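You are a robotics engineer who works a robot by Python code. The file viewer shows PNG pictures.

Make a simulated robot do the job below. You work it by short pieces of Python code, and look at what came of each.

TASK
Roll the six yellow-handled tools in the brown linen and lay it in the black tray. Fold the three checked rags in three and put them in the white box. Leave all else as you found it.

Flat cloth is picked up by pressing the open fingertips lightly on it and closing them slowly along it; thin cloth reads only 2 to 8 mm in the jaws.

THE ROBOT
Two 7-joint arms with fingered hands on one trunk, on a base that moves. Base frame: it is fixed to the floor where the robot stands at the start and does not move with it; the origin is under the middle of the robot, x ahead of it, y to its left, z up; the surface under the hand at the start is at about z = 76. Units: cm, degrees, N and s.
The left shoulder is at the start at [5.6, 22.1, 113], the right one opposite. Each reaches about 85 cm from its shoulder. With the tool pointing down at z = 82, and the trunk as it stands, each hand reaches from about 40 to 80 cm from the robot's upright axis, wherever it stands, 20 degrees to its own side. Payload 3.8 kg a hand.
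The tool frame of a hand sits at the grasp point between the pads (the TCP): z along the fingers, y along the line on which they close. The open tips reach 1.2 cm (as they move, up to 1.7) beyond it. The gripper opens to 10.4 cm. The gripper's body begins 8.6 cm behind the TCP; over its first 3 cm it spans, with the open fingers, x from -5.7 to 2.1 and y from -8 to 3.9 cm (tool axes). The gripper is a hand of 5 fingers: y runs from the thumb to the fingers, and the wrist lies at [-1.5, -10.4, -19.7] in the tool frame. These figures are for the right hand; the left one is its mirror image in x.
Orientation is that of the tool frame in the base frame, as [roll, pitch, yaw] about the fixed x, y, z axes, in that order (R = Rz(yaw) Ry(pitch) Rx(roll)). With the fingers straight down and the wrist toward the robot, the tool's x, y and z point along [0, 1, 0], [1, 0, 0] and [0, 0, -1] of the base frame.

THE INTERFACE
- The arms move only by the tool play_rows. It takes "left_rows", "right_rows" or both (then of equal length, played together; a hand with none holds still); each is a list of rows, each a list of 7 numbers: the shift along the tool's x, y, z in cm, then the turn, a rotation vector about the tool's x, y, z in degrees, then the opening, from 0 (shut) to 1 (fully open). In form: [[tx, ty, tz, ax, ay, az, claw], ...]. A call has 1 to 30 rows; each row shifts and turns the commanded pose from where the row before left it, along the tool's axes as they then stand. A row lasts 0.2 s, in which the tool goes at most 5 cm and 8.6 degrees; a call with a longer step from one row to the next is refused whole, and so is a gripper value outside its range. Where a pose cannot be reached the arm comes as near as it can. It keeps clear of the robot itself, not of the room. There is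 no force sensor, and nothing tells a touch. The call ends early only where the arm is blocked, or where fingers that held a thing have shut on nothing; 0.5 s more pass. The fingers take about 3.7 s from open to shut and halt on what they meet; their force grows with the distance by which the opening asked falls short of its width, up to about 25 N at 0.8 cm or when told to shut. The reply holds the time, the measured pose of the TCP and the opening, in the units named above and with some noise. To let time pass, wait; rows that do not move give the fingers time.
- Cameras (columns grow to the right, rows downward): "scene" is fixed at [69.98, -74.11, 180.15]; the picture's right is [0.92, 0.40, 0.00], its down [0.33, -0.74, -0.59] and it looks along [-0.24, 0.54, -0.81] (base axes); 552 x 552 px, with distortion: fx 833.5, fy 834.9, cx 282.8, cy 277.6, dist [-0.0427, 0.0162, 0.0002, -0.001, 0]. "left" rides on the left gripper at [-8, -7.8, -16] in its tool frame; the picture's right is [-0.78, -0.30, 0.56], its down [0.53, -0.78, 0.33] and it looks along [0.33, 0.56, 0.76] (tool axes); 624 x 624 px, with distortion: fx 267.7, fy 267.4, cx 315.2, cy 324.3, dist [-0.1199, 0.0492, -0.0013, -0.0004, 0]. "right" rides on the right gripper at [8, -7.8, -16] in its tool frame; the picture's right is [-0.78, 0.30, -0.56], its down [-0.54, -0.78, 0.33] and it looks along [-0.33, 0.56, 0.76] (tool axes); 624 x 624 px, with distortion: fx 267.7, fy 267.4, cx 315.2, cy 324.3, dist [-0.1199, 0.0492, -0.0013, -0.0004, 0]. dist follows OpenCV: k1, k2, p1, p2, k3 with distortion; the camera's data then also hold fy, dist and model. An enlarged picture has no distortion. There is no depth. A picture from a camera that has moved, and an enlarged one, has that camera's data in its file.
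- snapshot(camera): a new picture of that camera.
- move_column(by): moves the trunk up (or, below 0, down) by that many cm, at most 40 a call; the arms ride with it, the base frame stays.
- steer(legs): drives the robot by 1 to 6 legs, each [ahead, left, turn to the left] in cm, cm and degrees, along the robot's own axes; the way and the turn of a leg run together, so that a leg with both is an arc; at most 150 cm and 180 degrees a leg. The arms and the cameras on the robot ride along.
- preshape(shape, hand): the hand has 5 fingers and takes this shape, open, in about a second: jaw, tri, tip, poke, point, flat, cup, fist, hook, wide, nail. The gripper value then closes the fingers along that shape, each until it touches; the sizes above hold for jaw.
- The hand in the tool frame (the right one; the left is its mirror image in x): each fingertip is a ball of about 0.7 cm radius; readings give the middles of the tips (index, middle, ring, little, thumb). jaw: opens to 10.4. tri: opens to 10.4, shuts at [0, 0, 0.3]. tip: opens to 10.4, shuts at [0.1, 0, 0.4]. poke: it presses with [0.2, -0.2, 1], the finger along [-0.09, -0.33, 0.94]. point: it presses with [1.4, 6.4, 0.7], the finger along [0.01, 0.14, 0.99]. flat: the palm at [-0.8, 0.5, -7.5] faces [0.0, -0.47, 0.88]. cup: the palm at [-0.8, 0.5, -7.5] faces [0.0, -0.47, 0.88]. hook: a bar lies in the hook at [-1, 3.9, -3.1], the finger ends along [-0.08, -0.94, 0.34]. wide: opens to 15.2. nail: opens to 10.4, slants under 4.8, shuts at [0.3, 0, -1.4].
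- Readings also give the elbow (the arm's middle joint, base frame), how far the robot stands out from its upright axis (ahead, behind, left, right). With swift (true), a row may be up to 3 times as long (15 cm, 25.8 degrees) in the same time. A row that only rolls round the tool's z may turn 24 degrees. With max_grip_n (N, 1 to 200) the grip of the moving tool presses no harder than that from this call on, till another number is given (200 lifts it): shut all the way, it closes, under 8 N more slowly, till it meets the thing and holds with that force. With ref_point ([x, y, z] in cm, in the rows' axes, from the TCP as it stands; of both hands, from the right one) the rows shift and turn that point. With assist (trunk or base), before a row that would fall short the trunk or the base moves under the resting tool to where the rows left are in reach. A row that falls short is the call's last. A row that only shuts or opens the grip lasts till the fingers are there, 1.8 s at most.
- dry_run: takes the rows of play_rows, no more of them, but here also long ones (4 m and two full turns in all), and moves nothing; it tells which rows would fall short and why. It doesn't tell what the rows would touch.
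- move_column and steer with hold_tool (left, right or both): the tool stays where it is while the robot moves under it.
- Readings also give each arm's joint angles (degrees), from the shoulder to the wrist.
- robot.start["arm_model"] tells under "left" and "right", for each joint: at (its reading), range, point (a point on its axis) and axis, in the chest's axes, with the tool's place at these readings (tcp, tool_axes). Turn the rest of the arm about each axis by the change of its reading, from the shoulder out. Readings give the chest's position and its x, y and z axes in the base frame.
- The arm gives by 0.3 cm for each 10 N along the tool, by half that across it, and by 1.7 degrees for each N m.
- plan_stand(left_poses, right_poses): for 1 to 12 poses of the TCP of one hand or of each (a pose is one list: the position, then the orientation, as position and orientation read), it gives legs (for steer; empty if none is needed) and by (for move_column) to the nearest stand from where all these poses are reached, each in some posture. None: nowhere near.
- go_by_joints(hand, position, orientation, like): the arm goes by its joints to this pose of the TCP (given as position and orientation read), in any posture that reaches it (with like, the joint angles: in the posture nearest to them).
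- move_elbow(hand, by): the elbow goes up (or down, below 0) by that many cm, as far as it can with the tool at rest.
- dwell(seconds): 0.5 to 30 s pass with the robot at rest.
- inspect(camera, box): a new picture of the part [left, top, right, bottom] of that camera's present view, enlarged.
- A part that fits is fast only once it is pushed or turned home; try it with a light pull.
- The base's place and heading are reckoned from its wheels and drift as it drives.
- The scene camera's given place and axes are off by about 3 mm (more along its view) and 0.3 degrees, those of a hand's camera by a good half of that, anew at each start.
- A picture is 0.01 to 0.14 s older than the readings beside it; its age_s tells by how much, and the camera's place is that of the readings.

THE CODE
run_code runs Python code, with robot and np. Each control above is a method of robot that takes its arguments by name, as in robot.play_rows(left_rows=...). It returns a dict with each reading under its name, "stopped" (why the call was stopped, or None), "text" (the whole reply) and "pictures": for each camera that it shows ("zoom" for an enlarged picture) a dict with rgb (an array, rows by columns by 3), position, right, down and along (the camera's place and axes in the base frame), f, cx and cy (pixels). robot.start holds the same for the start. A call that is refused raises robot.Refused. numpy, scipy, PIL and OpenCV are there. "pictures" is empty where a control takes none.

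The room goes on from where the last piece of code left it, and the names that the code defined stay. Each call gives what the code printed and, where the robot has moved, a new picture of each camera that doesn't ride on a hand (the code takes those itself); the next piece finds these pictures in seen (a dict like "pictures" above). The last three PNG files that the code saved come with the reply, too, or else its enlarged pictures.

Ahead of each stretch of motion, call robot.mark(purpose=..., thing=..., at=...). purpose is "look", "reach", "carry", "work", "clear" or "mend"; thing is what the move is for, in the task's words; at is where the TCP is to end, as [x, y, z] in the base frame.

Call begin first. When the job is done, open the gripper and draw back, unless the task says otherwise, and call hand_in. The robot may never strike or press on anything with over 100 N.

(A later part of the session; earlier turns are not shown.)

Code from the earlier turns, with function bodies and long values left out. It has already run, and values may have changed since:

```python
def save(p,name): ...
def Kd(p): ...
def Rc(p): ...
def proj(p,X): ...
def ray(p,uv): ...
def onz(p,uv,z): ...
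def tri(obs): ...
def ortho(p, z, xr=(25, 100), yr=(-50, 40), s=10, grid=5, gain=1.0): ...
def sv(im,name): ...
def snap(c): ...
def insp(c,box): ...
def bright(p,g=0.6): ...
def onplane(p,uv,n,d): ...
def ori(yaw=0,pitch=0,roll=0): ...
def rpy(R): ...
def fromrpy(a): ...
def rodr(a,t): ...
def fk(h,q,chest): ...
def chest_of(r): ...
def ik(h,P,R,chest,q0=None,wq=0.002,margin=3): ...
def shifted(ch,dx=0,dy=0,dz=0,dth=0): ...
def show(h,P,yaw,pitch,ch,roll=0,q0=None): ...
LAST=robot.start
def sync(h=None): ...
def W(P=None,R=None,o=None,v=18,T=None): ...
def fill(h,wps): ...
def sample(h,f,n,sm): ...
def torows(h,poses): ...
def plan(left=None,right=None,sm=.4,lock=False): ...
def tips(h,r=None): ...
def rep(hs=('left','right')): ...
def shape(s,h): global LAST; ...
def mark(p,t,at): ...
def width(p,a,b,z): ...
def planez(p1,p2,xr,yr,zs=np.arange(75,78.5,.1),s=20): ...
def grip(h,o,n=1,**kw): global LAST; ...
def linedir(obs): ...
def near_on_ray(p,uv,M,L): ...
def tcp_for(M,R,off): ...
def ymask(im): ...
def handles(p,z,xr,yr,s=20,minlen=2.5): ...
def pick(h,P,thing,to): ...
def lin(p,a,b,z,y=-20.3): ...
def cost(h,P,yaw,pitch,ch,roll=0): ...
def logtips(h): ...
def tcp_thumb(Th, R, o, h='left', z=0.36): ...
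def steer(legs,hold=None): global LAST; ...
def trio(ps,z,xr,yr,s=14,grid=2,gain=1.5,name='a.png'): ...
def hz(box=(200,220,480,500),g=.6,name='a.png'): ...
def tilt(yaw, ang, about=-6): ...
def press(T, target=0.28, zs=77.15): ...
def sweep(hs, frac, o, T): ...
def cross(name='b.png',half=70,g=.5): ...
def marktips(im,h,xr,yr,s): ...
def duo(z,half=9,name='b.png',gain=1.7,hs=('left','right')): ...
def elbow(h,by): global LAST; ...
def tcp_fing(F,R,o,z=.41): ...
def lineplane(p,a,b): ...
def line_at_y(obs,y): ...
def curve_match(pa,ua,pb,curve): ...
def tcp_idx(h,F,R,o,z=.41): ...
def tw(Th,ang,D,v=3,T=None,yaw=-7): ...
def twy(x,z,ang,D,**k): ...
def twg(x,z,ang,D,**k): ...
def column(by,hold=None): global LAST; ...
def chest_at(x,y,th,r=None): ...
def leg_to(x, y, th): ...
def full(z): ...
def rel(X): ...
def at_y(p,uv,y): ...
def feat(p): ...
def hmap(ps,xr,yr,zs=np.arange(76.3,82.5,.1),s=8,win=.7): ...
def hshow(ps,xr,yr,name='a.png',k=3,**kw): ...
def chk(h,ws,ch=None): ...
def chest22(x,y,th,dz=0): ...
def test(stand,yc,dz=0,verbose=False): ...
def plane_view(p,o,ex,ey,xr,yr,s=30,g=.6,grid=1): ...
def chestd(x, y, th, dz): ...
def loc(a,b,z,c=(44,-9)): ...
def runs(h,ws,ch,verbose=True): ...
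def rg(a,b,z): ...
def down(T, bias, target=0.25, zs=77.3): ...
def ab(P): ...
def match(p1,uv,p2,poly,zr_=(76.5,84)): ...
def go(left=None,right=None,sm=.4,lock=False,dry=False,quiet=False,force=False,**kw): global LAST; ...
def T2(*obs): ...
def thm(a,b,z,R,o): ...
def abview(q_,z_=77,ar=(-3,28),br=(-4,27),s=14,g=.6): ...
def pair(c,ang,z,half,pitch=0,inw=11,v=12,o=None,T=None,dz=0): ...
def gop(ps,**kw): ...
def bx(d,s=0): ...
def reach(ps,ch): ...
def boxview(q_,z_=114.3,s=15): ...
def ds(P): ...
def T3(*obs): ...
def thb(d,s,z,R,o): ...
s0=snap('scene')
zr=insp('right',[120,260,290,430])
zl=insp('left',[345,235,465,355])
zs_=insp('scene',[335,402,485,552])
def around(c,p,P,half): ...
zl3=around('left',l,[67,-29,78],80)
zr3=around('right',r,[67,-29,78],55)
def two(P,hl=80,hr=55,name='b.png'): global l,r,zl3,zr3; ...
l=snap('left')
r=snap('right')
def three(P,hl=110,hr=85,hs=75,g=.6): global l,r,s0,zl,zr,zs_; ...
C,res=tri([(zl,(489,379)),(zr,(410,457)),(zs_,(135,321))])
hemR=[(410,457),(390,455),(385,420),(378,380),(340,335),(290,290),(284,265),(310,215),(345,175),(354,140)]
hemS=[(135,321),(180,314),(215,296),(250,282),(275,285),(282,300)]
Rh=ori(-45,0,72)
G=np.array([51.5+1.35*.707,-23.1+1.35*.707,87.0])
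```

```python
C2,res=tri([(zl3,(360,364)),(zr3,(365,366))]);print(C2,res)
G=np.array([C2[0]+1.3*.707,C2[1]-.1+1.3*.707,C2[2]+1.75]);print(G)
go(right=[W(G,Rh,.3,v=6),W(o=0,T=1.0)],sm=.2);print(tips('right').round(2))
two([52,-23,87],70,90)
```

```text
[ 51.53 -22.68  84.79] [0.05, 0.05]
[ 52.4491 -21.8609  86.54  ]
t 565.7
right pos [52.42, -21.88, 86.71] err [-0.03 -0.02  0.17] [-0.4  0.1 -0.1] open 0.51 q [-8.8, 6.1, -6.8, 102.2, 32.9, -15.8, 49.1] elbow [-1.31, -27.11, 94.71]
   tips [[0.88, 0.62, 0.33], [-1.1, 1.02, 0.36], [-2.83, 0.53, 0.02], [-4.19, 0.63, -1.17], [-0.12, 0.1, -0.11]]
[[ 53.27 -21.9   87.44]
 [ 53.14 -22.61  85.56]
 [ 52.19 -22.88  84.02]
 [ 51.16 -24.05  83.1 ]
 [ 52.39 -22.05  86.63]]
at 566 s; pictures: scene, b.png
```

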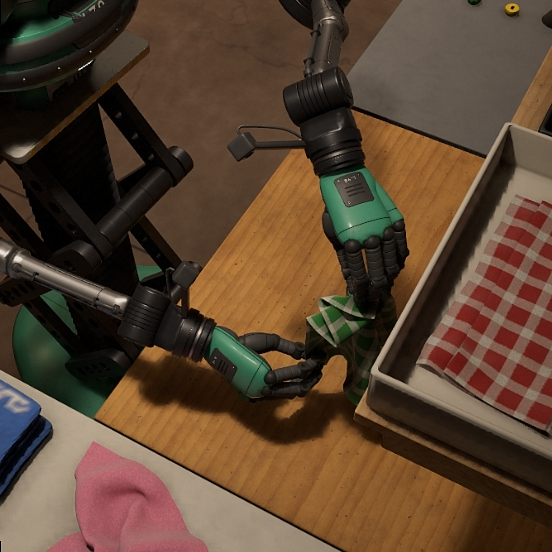

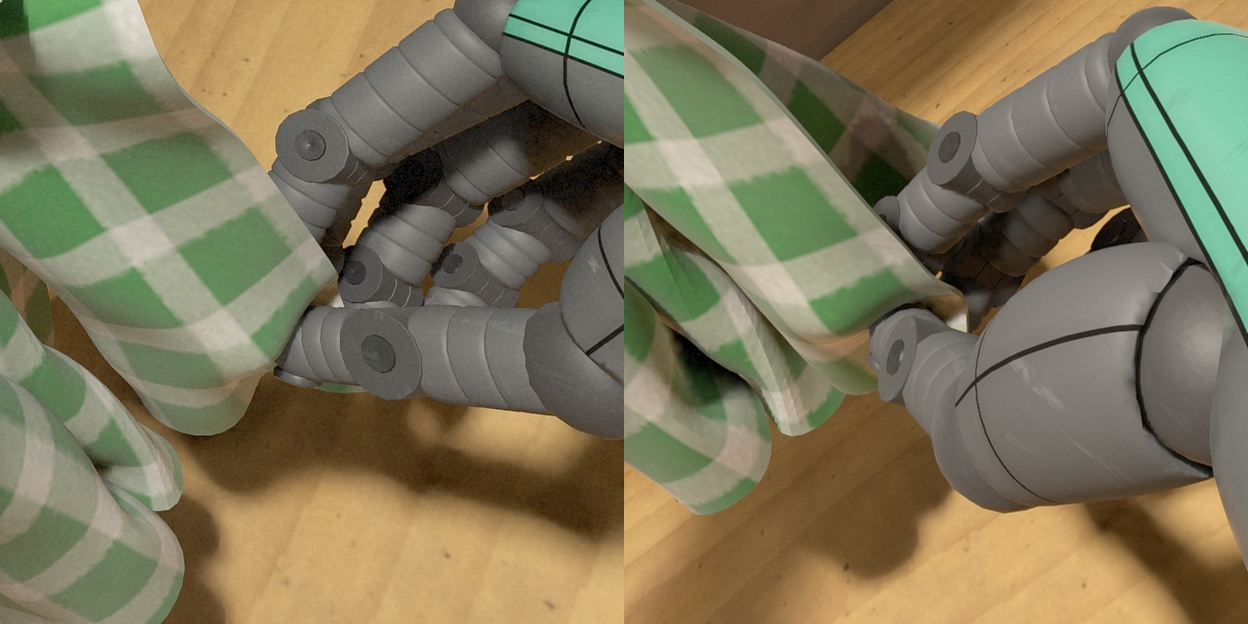

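```python
mark('work','green rag',[50,-15,109])
Ls=[W([55.5,-18.5,100],ori(-32,16,-10),v=10),W([54,-15,98],ori(-12,10,-25),v=10),W([52,-15.5,95],ori(8,5,-45),v=10)]
Rs=[W([52,-28.5,92],ori(-25,0,50),v=14),W([52.5,-28,101],ori(0,5,25),v=14),W([53,-24.5,105],ori(15,8,10),v=14)]
ok=go(left=Ls,right=Rs,lock=True)
three([53,-20,93],130,130,85)
```

```text
t 569.4
left pos [52.06, -15.43, 95.26] err [0.06 0.07 0.26] [-0.2 -0.1 -0.2] open 0.45 q [23.6, 20.4, -44.7, 112.3, 1.7, -57.7, 86.6] elbow [22.11, 24.99, 98.0]
   tips [[-0.11, 1.11, 0.39], [1.15, 0.94, 0.25], [2.72, 0.44, 0.04], [4.27, 0.64, -1.2], [-0.06, -0.22, 0.0]]
right pos [52.93, -24.48, 105.2] err [-0.07  0.02  0.2 ] [-0.   0.  -0.1] open 0.33 q [42.2, 41.8, -28.0, 111.1, 56.1, -74.1, 18.9] elbow [15.4, -45.69, 107.7]
   tips [[0.75, 0.63, 0.27], [-1.08, 1.03, 0.42], [-2.82, 0.43, 0.01], [-4.19, 0.6, -1.19], [-0.11, 0.22, -0.18]]
at 571 s; pictures: scene, a.png, b.png, c.png
```

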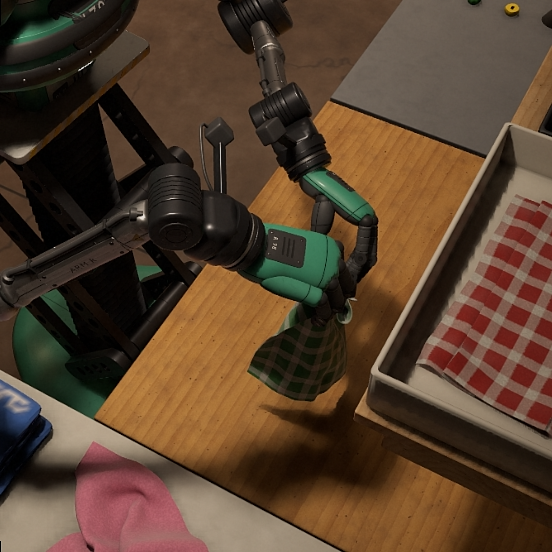

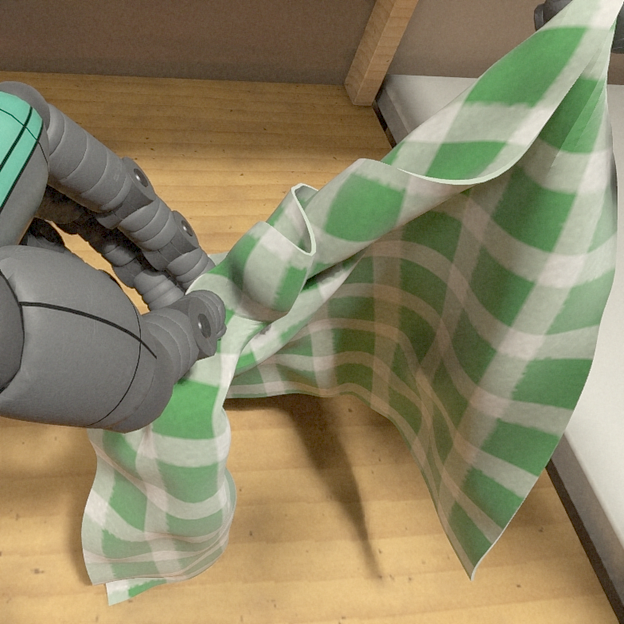

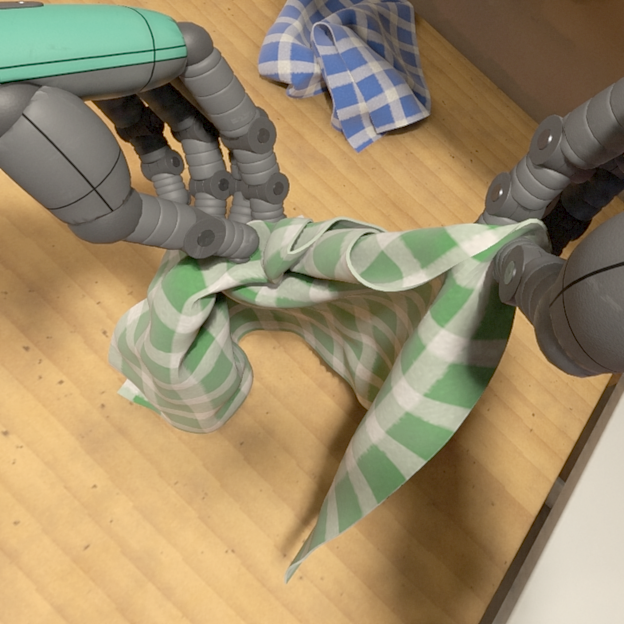

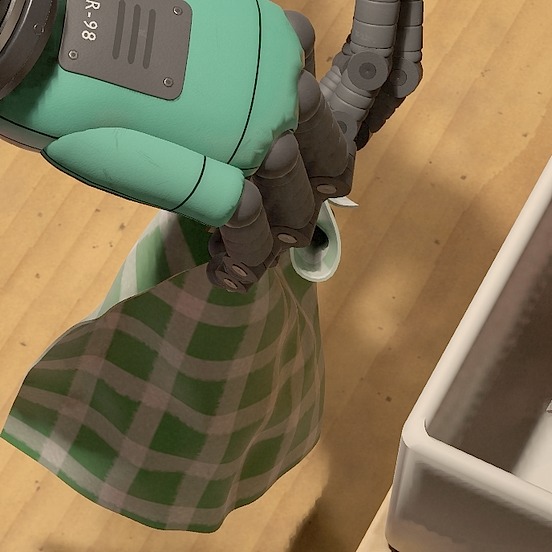

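```python
E,res=tri([(zl,(472,580)),(zr,(288,582)),(zs_,(1,432))]);print(E,res,np.linalg.norm(E-np.array(LAST['right_position'])))
print('D',tri([(zl,(108,603)),(zr,(118,391))]))
for uv in [(450,530),(425,480),(400,425),(360,392)]: print(uv,[np.round(x,1) for x in match(zl,uv,zs_,[(1,432),(50,470),(100,510),(160,530),(215,530),(280,480),(320,440)],(77,100))])
chA=chest_of(LAST)
runs('right',[((52,-20,108),0,12),((51,-12,111),-25,15),((51,-12,111),-35,20),((50,-24,112),-50,20),((50,-24,100),-50,0),((42,-24,85),-50,0),((47,-24,78),-50,0)],chA)
runs('left',[((48,-7,95),25,3,-58),((42,2,92),40,0,-70),((45,-8,89),45,0,-70)],chA)
```

```text
[ 44.43 -26.7   85.55] [0.25, 0.4, 0.32] 21.524425660165715
D (array([ 47.58, -12.8 ,  75.15]), [0.15, 0.15])
(450, 530) [array([ 46.3, -27. ,  84.6]), np.float64(0.5)]
(425, 480) [array([ 48.6, -27.3,  83.6]), np.float64(0.3)]
(400, 425) [array([ 51.2, -27.2,  83.6]), np.float64(0.2)]
(360, 392) [array([ 53.3, -26. ,  83.2]), np.float64(0.1)]
r [ 52 -20 108] 0 12 0.0 [ 48.  33. -39. 122.  27. -91.  42.] [ 19. -42. 107.]
r [ 51 -12 111] -25 15 0.0 [  80.   22.  -72.  114.   29. -112.   85.] [ 28. -37. 118.]
r [ 51 -12 111] -35 20 0.0 [  99.   19.  -91.  110.   42. -112.  107.] [ 29. -36. 126.]
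r [ 50 -24 112] -50 20 0.0 [ 109.   33. -100.  115.   51. -112.  114.] [ 25. -42. 130.]
r [ 50 -24 100] -50 0 0.0 [  96.   38. -100.  109.   56.  -96.  113.] [ 24. -44. 125.]
r [ 42 -24  85] -50 0 0.0 [  82.   40. -112.  116.   38.  -91.  129.] [ 23. -45. 118.]
r [ 47 -24  78] -50 0 0.0 [  76.   31. -113.   97.   35.  -81.  127.] [ 25. -41. 115.]
l [48 -7 95] 25 3 0.0 [ -3.  23. -33. 128. -20. -50. 104.] [10. 29. 96.]
l [42  2 92] 40 0 0.0 [-40.   4. -15. 133. -42. -19. 114.] [ -8.  23. 101.]
l [45 -8 89] 45 0 0.0 [-30. -13. -25. 114. -77. -23. 134.] [-5. 13. 99.]
at 571 s; pictures: none, as the robot has not moved
```

```python
print([j['range'] for j in robot.start['arm_model']['left']['joints']] if 'joints' in robot.start['arm_model']['left'] else robot.start['arm_model']['left'])
runs('right',[((55,-18,107),12,12,8),((56,-8,109),10,18,8),((56,-2,109),10,20,10),((56,-2,109),0,25,10)],chA)
runs('left',[((49,-6,95),25,3,-58),((44,6,93),40,0,-70),((48,-3,91),45,0,-70),((48,-3,91),55,0,-70),((48,-3,91),55,0,-55),((48,-8,91),45,0,-55)],chA)
```

```text
{'at': [49.21, 52.0, -27.73, 136.49, 47.79, -102.6, 51.92], 'range': [[-66.0, 170.0], [-23.0, 147.0], [-147.0, 147.0], [2.0, 144.0], [-164.0, 164.0], [-115.0, 115.0], [-172.0, 172.0]], 'point': [[3.97, 15.21, 0.02], [3.97, 22.11, 0.02], [8.06, 29.01, -3.5], [20.12, 44.27, -10.44], [25.54, 37.2, -4.16], [31.14, 20.05, 8.96], [35.12, 20.01, 5.17]], 'axis': [[0.0, -1.0, 0.0], [0.6531, 0.0, 0.7573], [-0.4662, -0.788, 0.402], [0.2244, -0.5449, -0.8079], [-0.2511, 0.7687, -0.5882], [-0.5467, -0.6141, -0.5692], [-0.7248, 0.0067, 0.6889]], 'slides': [False, False, False, False, False, False, False], 'tcp': [44.67, 18.41, -8.78], 'tool_axes': [[0.0071, 1.0, -0.0023], [0.9864, -0.0066, 0.1643], [0.1643, -0.0034, -0.9864]]}
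r [ 55 -18 107] 12 12 0.0 [ 47.  32. -35. 112.  42. -76.  29.] [ 19. -42. 107.]
r [ 56  -8 109] 10 18 0.0 [ 51.  19. -44. 111.  26. -78.  39.] [ 23. -36. 106.]
r [ 56  -2 109] 10 20 0.0 [ 52.  12. -49. 108.  19. -77.  44.] [ 25. -32. 106.]
r [ 56  -2 109] 0 25 0.0 [ 50.  10. -52. 110.   4. -81.  54.] [ 24. -31. 105.]
l [49 -6 95] 25 3 0.0 [ -3.  24. -31. 127. -17. -49. 103.] [10. 29. 96.]
l [44  6 93] 40 0 0.0 [-38.  11.  -8. 135. -30. -21. 111.] [ -7.  26. 100.]
l [48 -3 91] 45 0 0.0 [-28. -12. -17. 120. -50. -21. 110.] [-4. 14. 98.]
l [48 -3 91] 55 0 0.0 [-29. -19. -20. 117. -78. -26. 133.] [-5. 10. 99.]
l [48 -3 91] 55 0 0.0 [-25. -20. -23. 121. -61. -44. 105.] [-3.  9. 99.]
l [48 -8 91] 45 0 0.0 [-21. -17. -26. 118. -52. -43.  97.] [-1. 11. 97.]
at 571 s; pictures: none, as the robot has not moved
```

```python
mark('reach','green rag',[48,-4,89])
Ls=[W(o=.2,T=.7),W([49,-6,96],ori(22,3,-55),.38,v=16),W([45,3,95],ori(38,0,-62),.4,v=12),W([43.5,5,94],ori(45,0,-62),.4,v=6)]
Rs=[W(T=.7),W([54,-23,107],ori(13,11,9),v=12),W([55.5,-13,109],ori(8,17,7),v=13),W([56,-4,109.5],ori(2,22,5),v=11)]
ok=go(left=Ls,right=Rs,lock=True)
three([54,-6,93],140,130,95)
```

```text
t 575.7
left pos [43.64, 5.05, 94.16] err [0.14 0.05 0.16] [-0.  -0.3 -0.2] open 3.99 q [-30.7, 24.8, -20.5, 139.6, -41.5, -47.2, 125.6] elbow [-1.5, 31.89, 99.78]
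   tips [[-0.62, 2.73, 0.41], [1.08, 2.68, 0.48], [2.74, 2.87, 0.04], [4.42, 3.02, -1.22], [0.05, -2.83, 0.28]]
right pos [56.06, -3.95, 109.7] err [0.06 0.05 0.2 ] [ 0.2 -0.1 -0.1] open 0.33 q [54.0, 11.3, -51.9, 109.6, 8.9, -85.3, 50.4] elbow [25.09, -32.1, 106.7]
   tips [[1.01, 0.56, 0.36], [-1.06, 0.95, 0.39], [-2.82, 0.43, 0.01], [-4.19, 0.6, -1.19], [-0.1, 0.25, -0.13]]
at 577 s; pictures: scene, a.png, b.png, c.png
```

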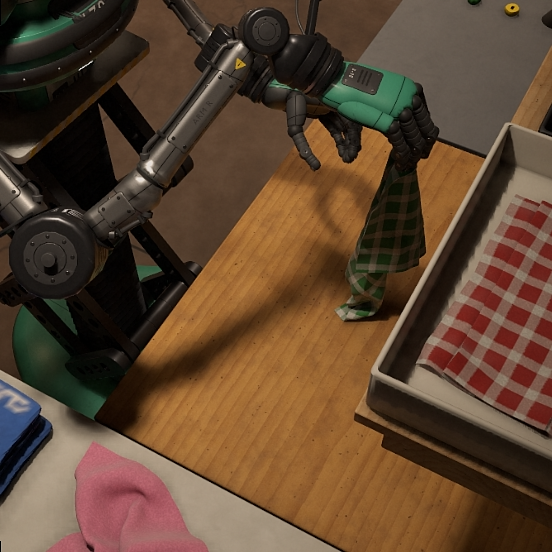

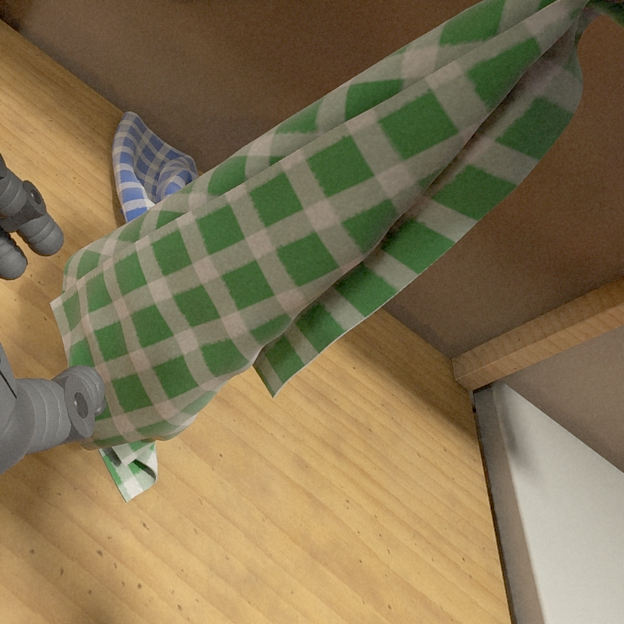

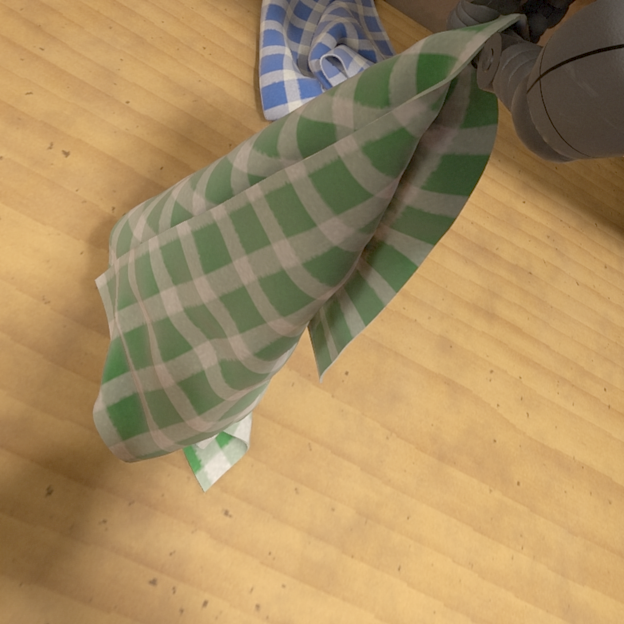

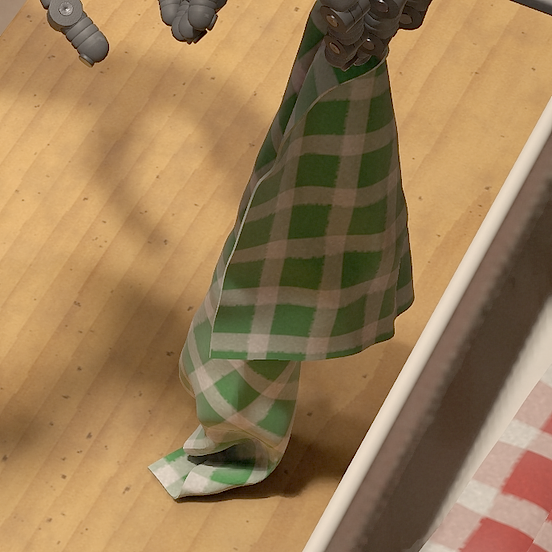

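```python
E,res=tri([(zl,(274,398)),(zr,(321,381)),(zs_,(210,358))]);print(E,res)
hemS=[(210,358),(214,320),(226,270),(240,225),(256,185),(278,160),(288,125),(320,95),(360,75),(385,55)]
for uv in [(305,368),(345,335),(395,295),(450,245),(510,195),(560,140)]: print(uv,[np.round(x,1) for x in match(zl,uv,zs_,hemS,(83,111))])
for uv in [(315,350),(309,325)]: print(uv,[np.round(x,1) for x in match(zr,uv,zs_,[(210,358),(270,360),(330,358),(370,345),(393,335)],(80,95))])
print('B',tri([(zl,(51,302)),(zr,(96,281))]),'D',tri([(zl,(127,501)),(zr,(205,491)),(zs_,(147,467))]))
for uv in [(390,240),(330,290),(270,340),(220,395)]:
    print('cone edge',uv,[np.round(x,1) for x in match(zl,uv,zr,[(430,120),(395,190),(360,255),(310,320),(285,365),(255,405),(215,435)],(78,108))])
```

```text
[52.31 -8.46 88.72] [0.21, 0.38, 0.33]
(305, 368) [array([51.8, -7.4, 91.8]), np.float64(0.4)]
(345, 335) [array([52. , -7.1, 94.5]), np.float64(0.6)]
(395, 295) [array([52.3, -7. , 97.4]), np.float64(0.3)]
(450, 245) [array([ 52.9,  -6.8, 100.3]), np.float64(0.7)]
(510, 195) [array([ 53.5,  -6.8, 102.9]), np.float64(0.6)]
(560, 140) [array([ 54.3,  -6.5, 105.1]), np.float64(0.4)]
(315, 350) [array([53.8, -7.8, 88.7]), np.float64(0.5)]
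(309, 325) [array([54.8, -7.2, 88.4]), np.float64(0.5)]
B (array([55.88,  3.15, 80.44]), [0.19, 0.19]) D (array([49.53, -7.74, 76.82]), [0.28, 0.45, 0.39])
cone edge (390, 240) [array([ 50.7,  -4. , 100. ]), np.float64(0.2)]
cone edge (330, 290) [array([52.1, -5.1, 95.9]), np.float64(0.0)]
cone edge (270, 340) [array([54.2, -6.6, 90. ]), np.float64(0.2)]
cone edge (220, 395) [array([50.1, -5.2, 88.7]), np.float64(0.1)]
at 577 s; pictures: none, as the robot has not moved
```

```python
for P,yw,ro in [((52.3,-8.4,90.5),90,-60),((52.3,-8.4,90.5),110,-60),((50,0,96),80,-65),((50,0,96),90,-65),((50,0,96),90,-45),((50,6,96),90,-65)]:
    print('--');runs('left',[((44,5,94),60,0,-62),((45,P[1],P[2]+2),(yw+60)/2,0,ro),(P,yw,0,ro)],chA)
print()
for ws in [[((56,0,113),-12,15,20),((55,3,117),-25,10,35)],[((56,0,113),-15,10,25),((55,3,117),-40,5,45)],[((56,0,113),-10,28,10),((55,3,117),-25,35,20)]]:
    print('--');runs('right',ws,chA)
```

```text
--
l [44  5 94] 60 0 0.0 [-28.  11. -28. 135. -59. -58. 131.] [-3. 25. 98.]
l [45. -8. 92.] 75.0 0 0.0 [-11. -15. -43. 105. -84. -79. 141.] [ 3. 10. 96.]
l [52. -8. 90.] 90 0 0.0 [ 11. -20. -38.  80. -77. -93. 153.] [13.  6. 97.]
--
l [44  5 94] 60 0 0.0 [-28.  11. -28. 135. -59. -58. 131.] [-3. 25. 98.]
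l [45. -8. 92.] 85.0 0 0.0 [ -7. -20. -43.  97. -87. -88. 147.] [ 5.  7. 97.]
l [52. -8. 90.] 110 0 1.8 [  26.  -20.  -44.   63.  -63. -112.  169.] [ 20.   5. 100.]
--
l [44  5 94] 60 0 0.0 [-28.  11. -28. 135. -59. -58. 131.] [-3. 25. 98.]
l [45  0 98] 70.0 0 0.0 [-20.  -3. -39. 128. -76. -70. 132.] [-0. 17. 96.]
l [50  0 96] 80 0 0.0 [ -9. -11. -34. 114. -79. -74. 138.] [ 4. 12. 95.]
--
l [44  5 94] 60 0 0.0 [-28.  11. -28. 135. -59. -58. 131.] [-3. 25. 98.]
l [45  0 98] 75.0 0 0.0 [-18.  -6. -40. 125. -80. -74. 135.] [ 0. 15. 96.]
l [50  0 96] 90 0 0.0 [ -5. -16. -34. 106. -86. -83. 143.] [ 6.  9. 96.]
--
l [44  5 94] 60 0 0.0 [-28.  11. -28. 135. -59. -58. 131.] [-3. 25. 98.]
l [45  0 98] 75.0 0 0.0 [-12. -17. -37. 126. -73. -87. 108.] [ 3.  9. 97.]
l [50  0 96] 90 0 0.0 [  3. -20. -31. 107. -74. -97. 122.] [10.  7. 97.]
--
l [44  5 94] 60 0 0.0 [-28.  11. -28. 135. -59. -58. 131.] [-3. 25. 98.]
l [45  6 98] 75.0 0 0.0 [-23.   1. -33. 134. -73. -70. 133.] [-1. 19. 96.]
l [50  6 96] 90 0 0.0 [-10. -10. -29. 116. -81. -79. 140.] [ 4. 13. 95.]

--
r [ 56   0 113] -12 15 0.0 [ 55.   1. -47. 104.   8. -92.  62.] [ 27. -27. 107.]
r [ 55   3 117] -25 10 0.0 [ 54.  -6. -45. 105.   2. -96.  77.] [ 26. -23. 107.]
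--
r [ 56   0 113] -15 10 0.0 [ 54.  -0. -44. 104.  11. -93.  65.] [ 26. -27. 107.]
r [ 55   3 117] -40 5 0.0 [ 50.  -9. -47. 106.  -9. -98.  93.] [ 25. -22. 106.]
--
r [ 56   0 113] -10 28 0.0 [ 57.   2. -57. 106.  -5. -92.  62.] [ 27. -27. 108.]
r [ 55   3 117] -25 35 0.0 [ 59.  -5. -61. 104. -19. -98.  73.] [ 27. -24. 109.]
at 577 s; pictures: none, as the robot has not moved
```

```python
ok=go(left=[W([42.5,5,95.5],ori(54,0,-64),.35,v=6),W([42.5,4.5,97],ori(63,0,-66),.33,v=6)],right=[W([55.5,-1,114],ori(-18,12,24),v=10),W([55,1,117.5],ori(-43,5,43),v=8)],lock=True)
three([54,0,100],150,130,95)
```

```text
t 579.0
left pos [42.62, 4.57, 97.13] err [0.12 0.07 0.13] [-0.  -0.3 -0.1] open 3.42 q [-28.4, 12.6, -32.9, 138.5, -66.9, -62.7, 136.0] elbow [-2.9, 25.5, 97.9]
   tips [[-0.59, 2.43, 0.34], [1.09, 2.42, 0.45], [2.63, 2.49, -0.02], [4.33, 2.67, -1.22], [0.09, -2.56, 0.32]]
right pos [55.09, 0.96, 117.65] err [ 0.09 -0.04  0.15] [-0.1  0.2 -0.4] open 0.3 q [71.3, 5.4, -60.6, 106.2, 14.3, -102.0, 114.1] elbow [29.6, -29.51, 114.11]
   tips [[1.01, 0.56, 0.36], [-1.1, 1.01, 0.44], [-2.82, 0.43, 0.01], [-4.19, 0.6, -1.19], [-0.1, 0.25, -0.13]]
at 581 s; pictures: scene, a.png, b.png, c.png
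```

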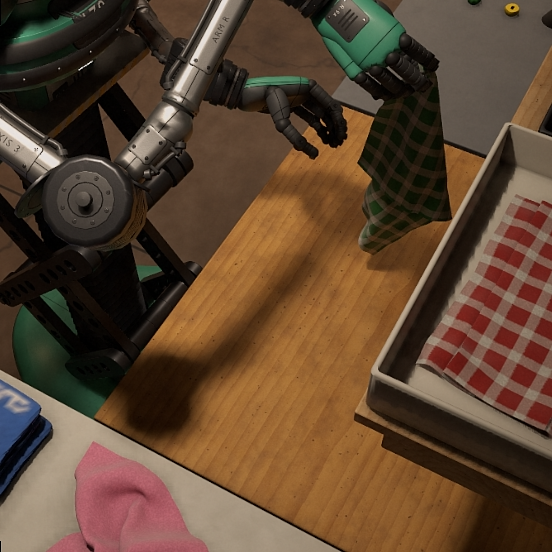

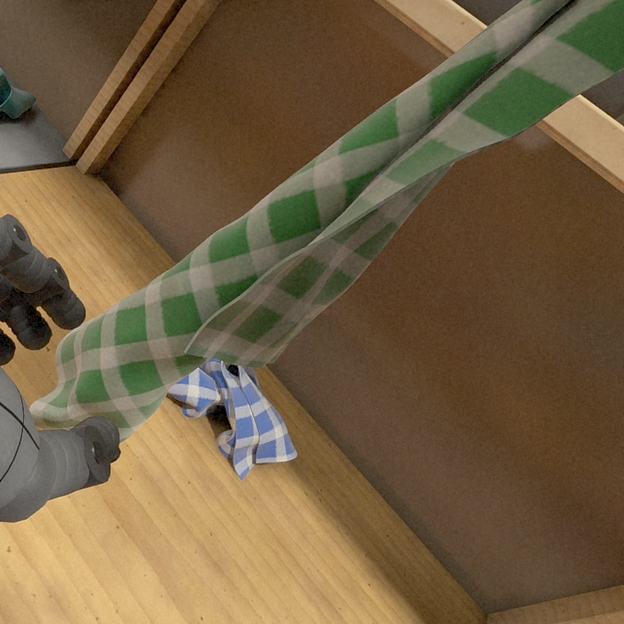

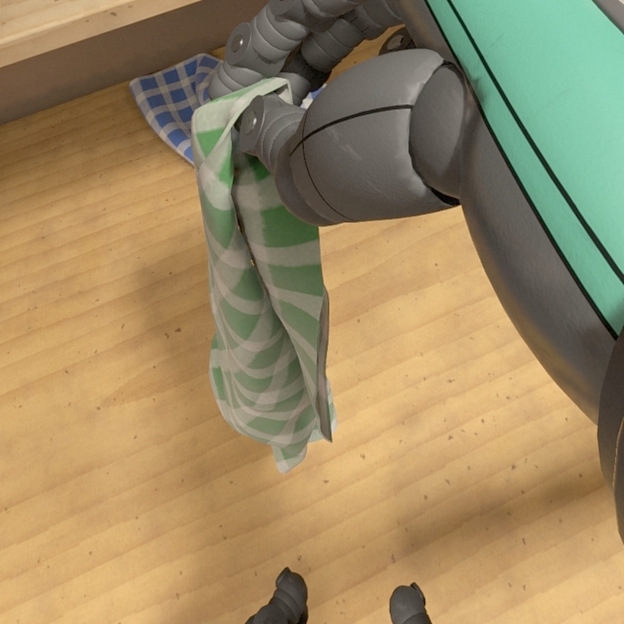

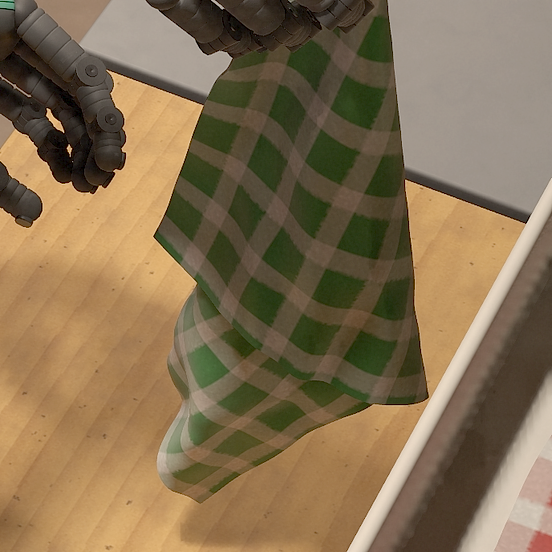

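```python
import time;time.sleep(1.0)
three([51,0,97],80,55,50)
print(proj(zl,[[49,1,97]]),proj(zr,[[49,1,97]]))
```

```text
[[240.2333786  304.11393622]] [[317.0888102  419.92016084]]
at 581 s; pictures: a.png, b.png, c.png
```

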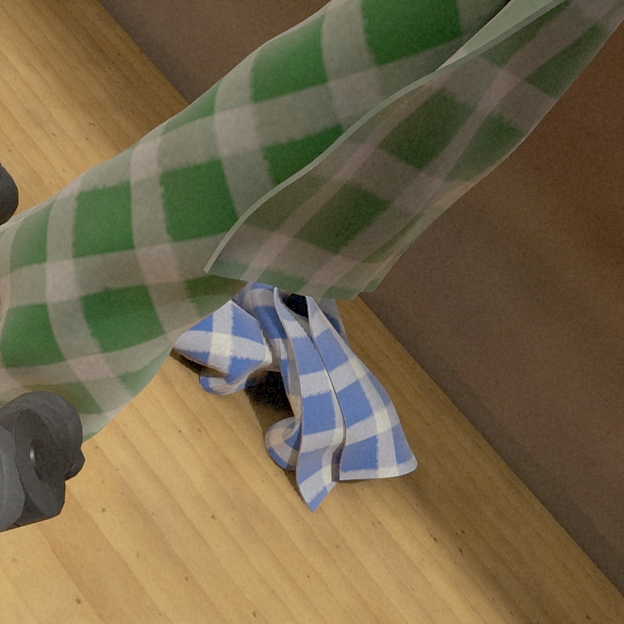

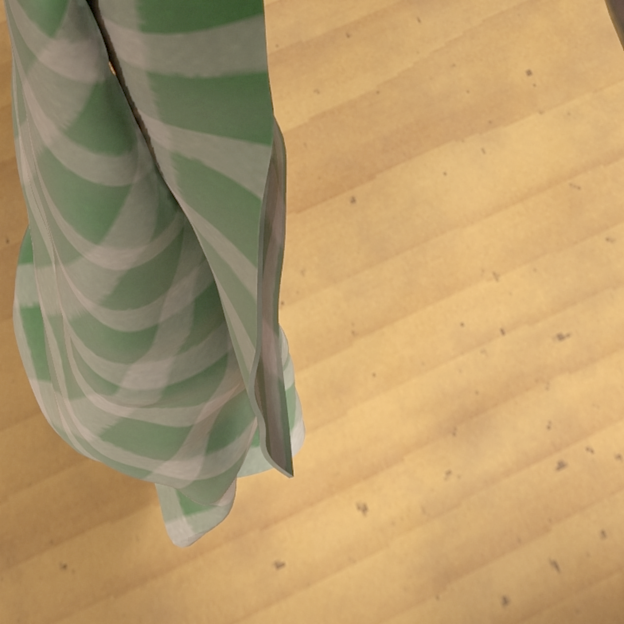

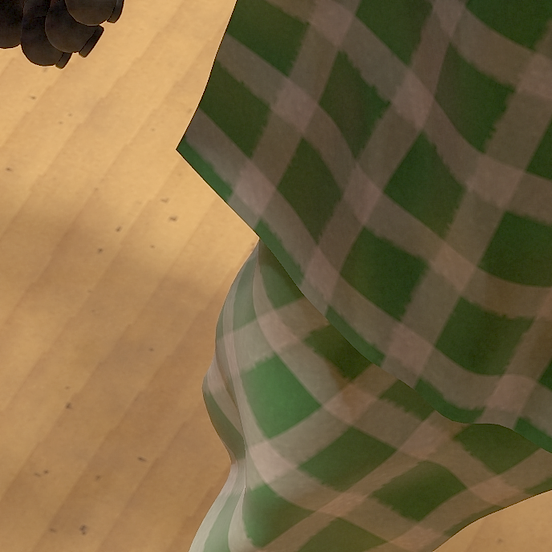

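```python
E,res=tri([(zl,(205,272)),(zr,(292,477)),(zs_,(176,149))]);print(E,res,tri([(zl,(205,272)),(zs_,(176,149))]))
hemS=[(176,149),(195,110),(215,60),(237,0)]
for uv in [(222,243),(245,212),(290,180)]: print(uv,[np.round(x,1) for x in match(zl,uv,zs_,hemS,(93,111))])
for uv in [(230,279),(260,284),(300,294)]: print(uv,[np.round(x,1) for x in match(zl,uv,zs_,[(176,149),(257,235),(310,305),(400,380),(460,420)],(85,100))])
for uv in [(275,465),(262,440),(255,400)]: print(uv,[np.round(x,1) for x in match(zr,uv,zs_,hemS,(93,111))])
```

```text
[47.81  2.1  97.91] [0.18, 0.45, 0.36] (array([47.45,  2.15, 97.95]), [0.01, 0.01])
(222, 243) [array([47.6,  2.4, 98.7]), np.float64(0.4)]
(245, 212) [array([47.8,  2.6, 99.5]), np.float64(0.4)]
(290, 180) [array([ 48.1,   2.5, 100.7]), np.float64(0.6)]
(230, 279) [array([55.7,  1.2, 92.8]), np.float64(0.2)]
(260, 284) [array([55.3,  0.5, 93.7]), np.float64(0.1)]
(300, 294) [array([51.2,  0.1, 97. ]), np.float64(0.4)]
(275, 465) [array([ 48.2,   2.4, 101.6]), np.float64(0.3)]
(262, 440) [array([ 48.5,   2.5, 103.1]), np.float64(2.0)]
(255, 400) [array([ 49.1,   2.4, 103.5]), np.float64(23.0)]
at 581 s; pictures: none, as the robot has not moved
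```

```python
Rh=ori(70,0,-68);E=np.array([47.55,2.2,97.9]);G=E+1.3*Rh[:,2]-1.9*Rh[:,0]+[0,.2,-.15];print(G,Rh.round(2))
mark('reach','green rag',G)
go(left=[W(G-3*Rh[:,2],Rh,.3,v=8),W(G,Rh,.28,v=5)]);print(tips('left').round(2))
two([48,2,98],60,50)
```

```text
[49.35147677  1.74431608 99.02466075] [[-0.35  0.34  0.87]
 [ 0.13  0.94 -0.32]
 [-0.93  0.   -0.37]]
t 582.5
left pos [49.4, 1.79, 99.18] err [0.05 0.05 0.16] [ 0.  -0.1 -0.1] open 2.97 q [-2.8, 12.8, -40.4, 126.7, -60.6, -81.5, 138.3] elbow [9.21, 23.39, 94.7]
   tips [[-0.67, 2.2, 0.37], [1.12, 2.15, 0.47], [2.73, 2.25, -0.01], [4.28, 2.49, -1.21], [-0.01, -2.23, 0.23]]
[[50.71  3.65 99.67]
 [50.16  3.8  97.97]
 [49.21  4.26 96.65]
 [47.7   5.07 95.66]
 [48.84 -0.38 99.1 ]]
at 583 s; pictures: scene, b.png
```

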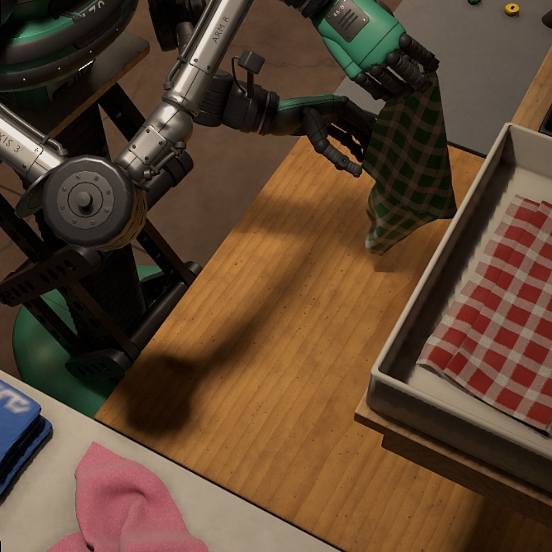

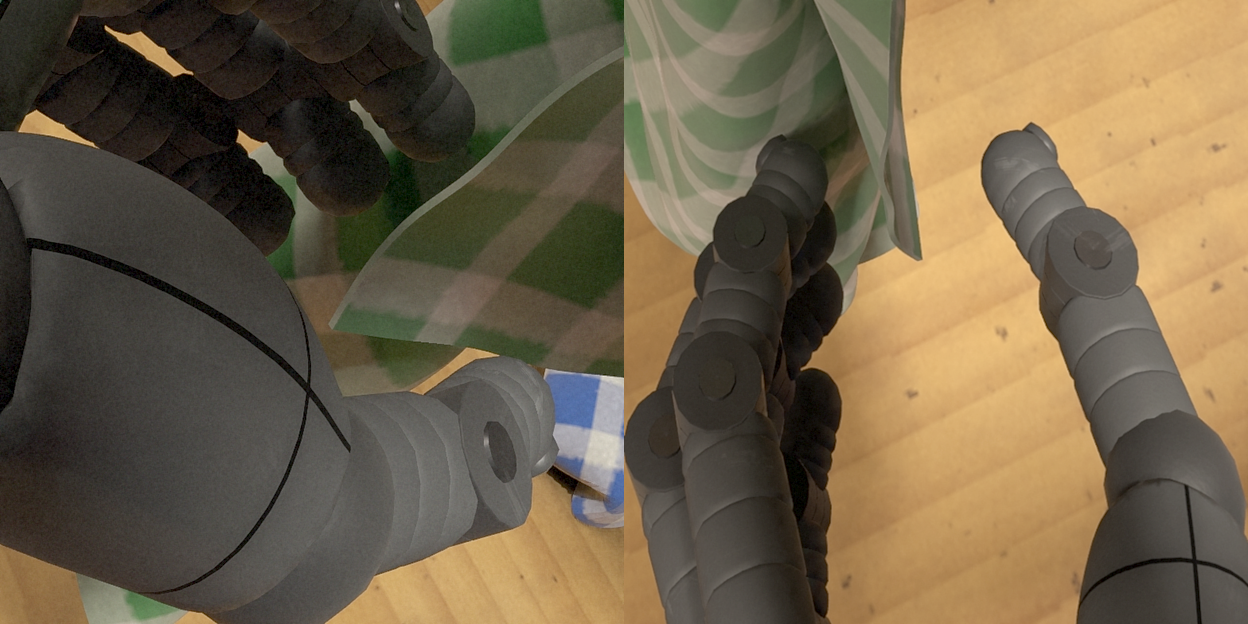

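```python
go(left=[W(o=0,T=1.0)],sm=0)
two([48,2,98],60,50,'a.png')
print(tips('left').round(2))
```

```text
t 586.2
left pos [49.41, 1.8, 99.21] err [0.06 0.06 0.19] [ 0.  -0.1 -0.1] open 0.45 q [-2.8, 12.7, -40.3, 126.8, -60.6, -81.4, 138.2] elbow [9.11, 23.39, 94.7]
   tips [[-0.57, 1.02, 0.36], [1.08, 0.91, 0.2], [2.69, 0.59, 0.0], [4.26, 0.85, -1.23], [-0.15, -0.4, 0.08]]
[[50.27  2.57 99.61]
 [49.52  2.73 98.13]
 [48.67  2.7  96.71]
 [47.14  3.54 95.72]
 [49.39  1.38 99.32]]
at 587 s; pictures: scene, a.png
```

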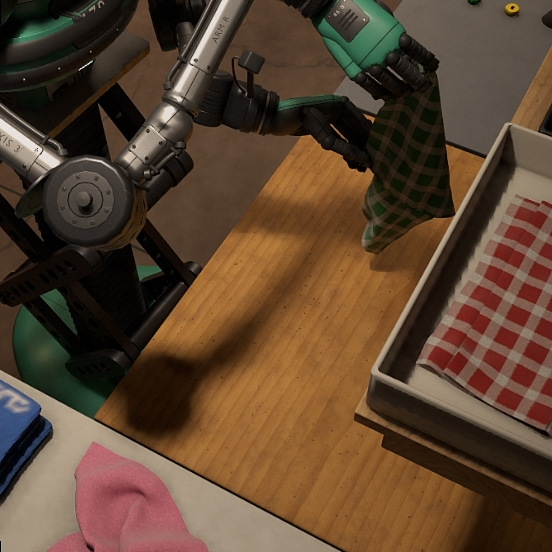

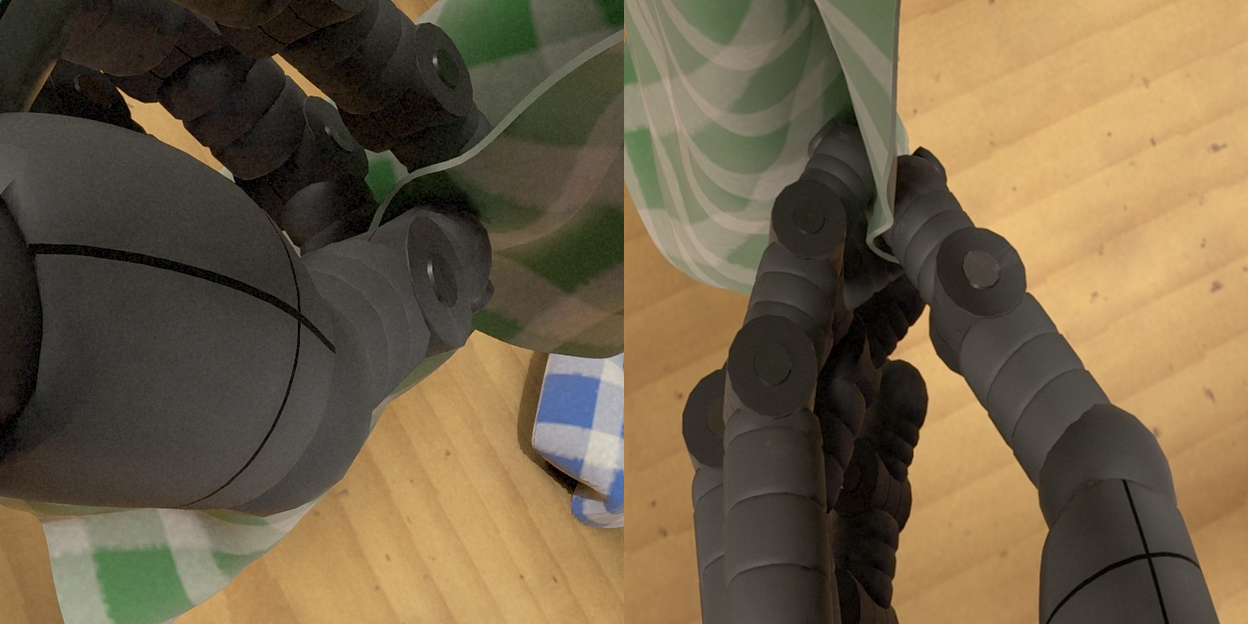

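```python
mark('work','green rag',[52,-2,113])
Ls=[W([50,3,103],ori(48,3,-52),v=12),W([51,1.5,109],ori(22,12,-28),v=12),W([52,-2,113],ori(0,18,-10),v=12)]
Rs=[W([54,-9,116],ori(-34,8,36),v=14),W([53,-16.5,114.5],ori(-24,13,25),v=14),W([52,-22,113],ori(-16,18,15),v=14)]
ok=go(left=Ls,right=Rs,lock=True)
l=snap('left');r=snap('right');s0=snap('scene');sv(np.concatenate([bright(l),bright(r)],1),'a.png')
zr=around('right',r,[52,-20,110],120);zs_=around('scene',s0,[52,-14,102],130);sv(bright(zr),'b.png');sv(bright(zs_,.5),'c.png')
```

```text
t 590.4
left pos [52.09, -1.97, 113.21] err [0.09 0.03 0.21] [-0.2 -0.2 -0.2] open 0.3 q [44.1, 22.5, -33.2, 130.6, 10.4, -104.5, 52.4] elbow [30.4, 25.11, 104.41]
   tips [[-0.85, 1.07, 0.42], [1.13, 0.49, 0.06], [2.75, 0.42, 0.02], [4.3, 0.67, -1.2], [-0.12, 0.03, 0.12]]
right pos [51.97, -21.94, 113.16] err [-0.03  0.06  0.16] [ 0.1  0.1 -0. ] open 0.21 q [64.4, 50.9, -51.9, 127.2, 35.9, -80.8, 72.8] elbow [17.3, -48.8, 115.49]
   tips [[0.91, 0.45, 0.25], [-0.91, 1.06, 0.41], [-2.92, 0.24, 0.0], [-4.21, 0.5, -1.28], [-0.24, 0.28, -0.16]]
at 593 s; pictures: scene, a.png, b.png, c.png
```

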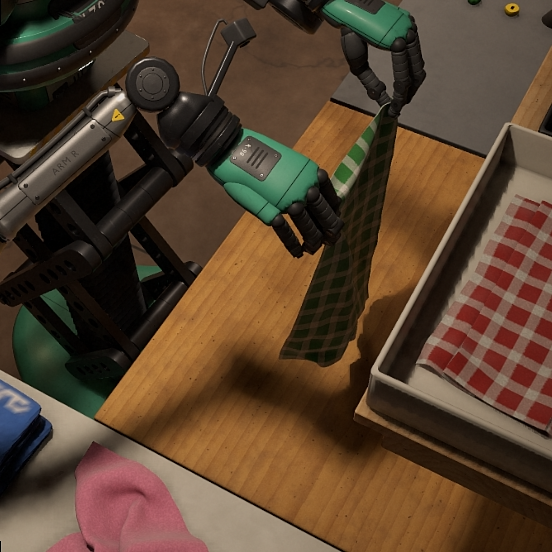

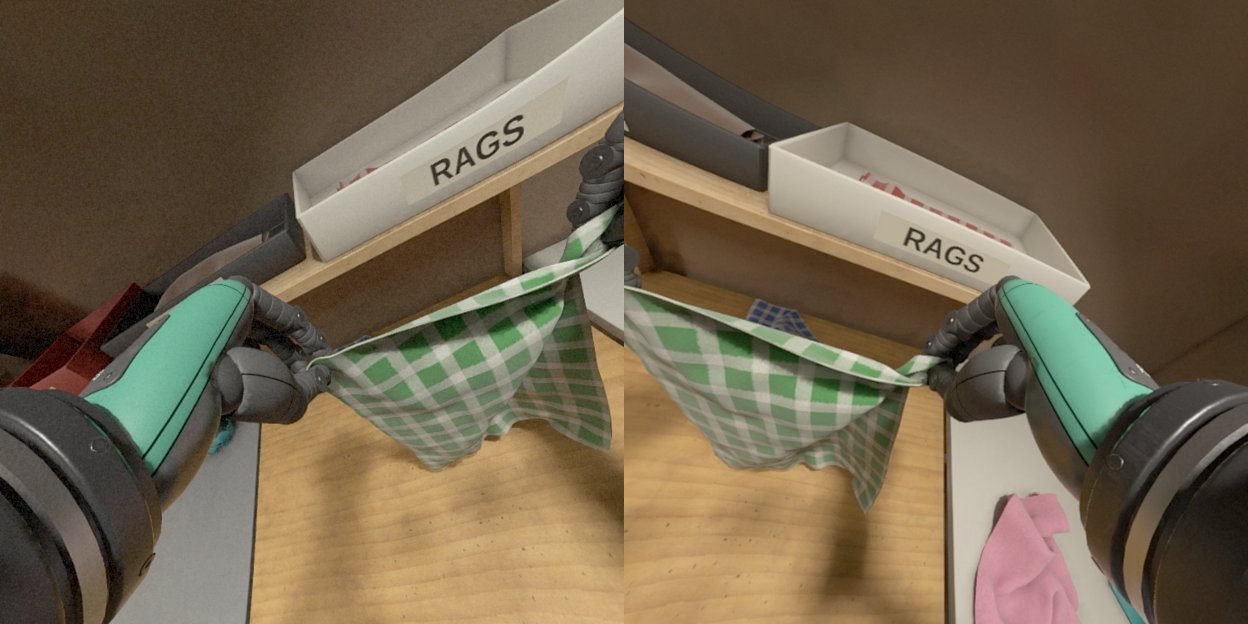

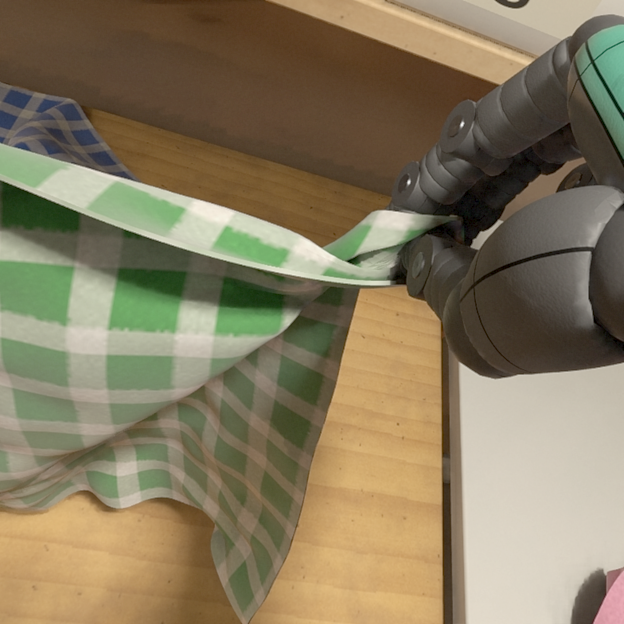

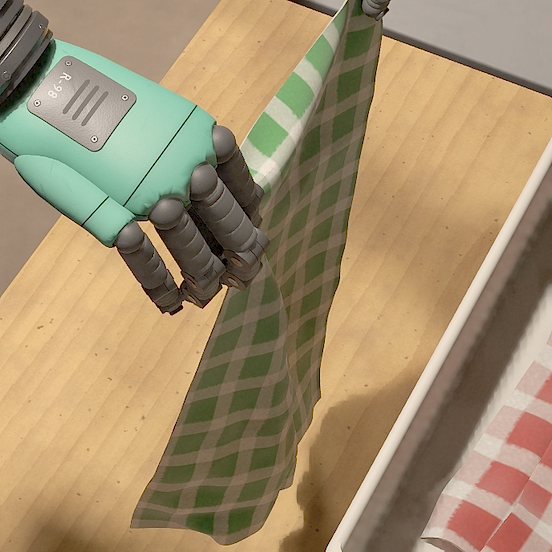

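```python
mark('mend','green rag',[48,-19,92])
Ls=[W([53,-6,114],ori(0,18,-10),v=10),W([54,-11,115],ori(0,18,-10),v=10),W(T=.6),W([54,-12,115],v=3)]
Rs=[W([50.5,-23,104],ori(-28,8,42),v=14),W([49.5,-19.5,97.5],ori(-38,0,62),v=12),W(o=.2,T=.6),W([44.5,-25,97],ori(-40,0,68),.35,v=12)]
ok=go(left=Ls,right=Rs,lock=True,sm=.3)
time.sleep(1.0)
three([52,-14,98],140,130,95)
```

```text
t 596.9
left pos [54.03, -11.94, 115.22] err [0.03 0.06 0.22] [-0.2 -0.1 -0.4] open 0.3 q [61.5, 13.0, -48.6, 113.3, 11.1, -104.0, 63.0] elbow [35.3, 19.0, 110.08]
   tips [[-0.85, 1.07, 0.42], [1.13, 0.49, 0.06], [2.75, 0.42, 0.02], [4.3, 0.67, -1.2], [-0.07, 0.16, -0.04]]
right pos [44.46, -24.93, 97.17] err [-0.04  0.07  0.17] [-0.2  0.2 -0. ] open 3.39 q [-12.1, 63.9, -20.6, 131.5, -19.6, -27.1, 147.8] elbow [-2.8, -50.2, 109.7]
   tips [[0.63, 2.51, 0.37], [-1.11, 2.52, 0.46], [-2.8, 2.53, -0.05], [-4.23, 2.71, -1.18], [0.0, -2.56, 0.28]]
at 599 s; pictures: scene, a.png, b.png, c.png
```

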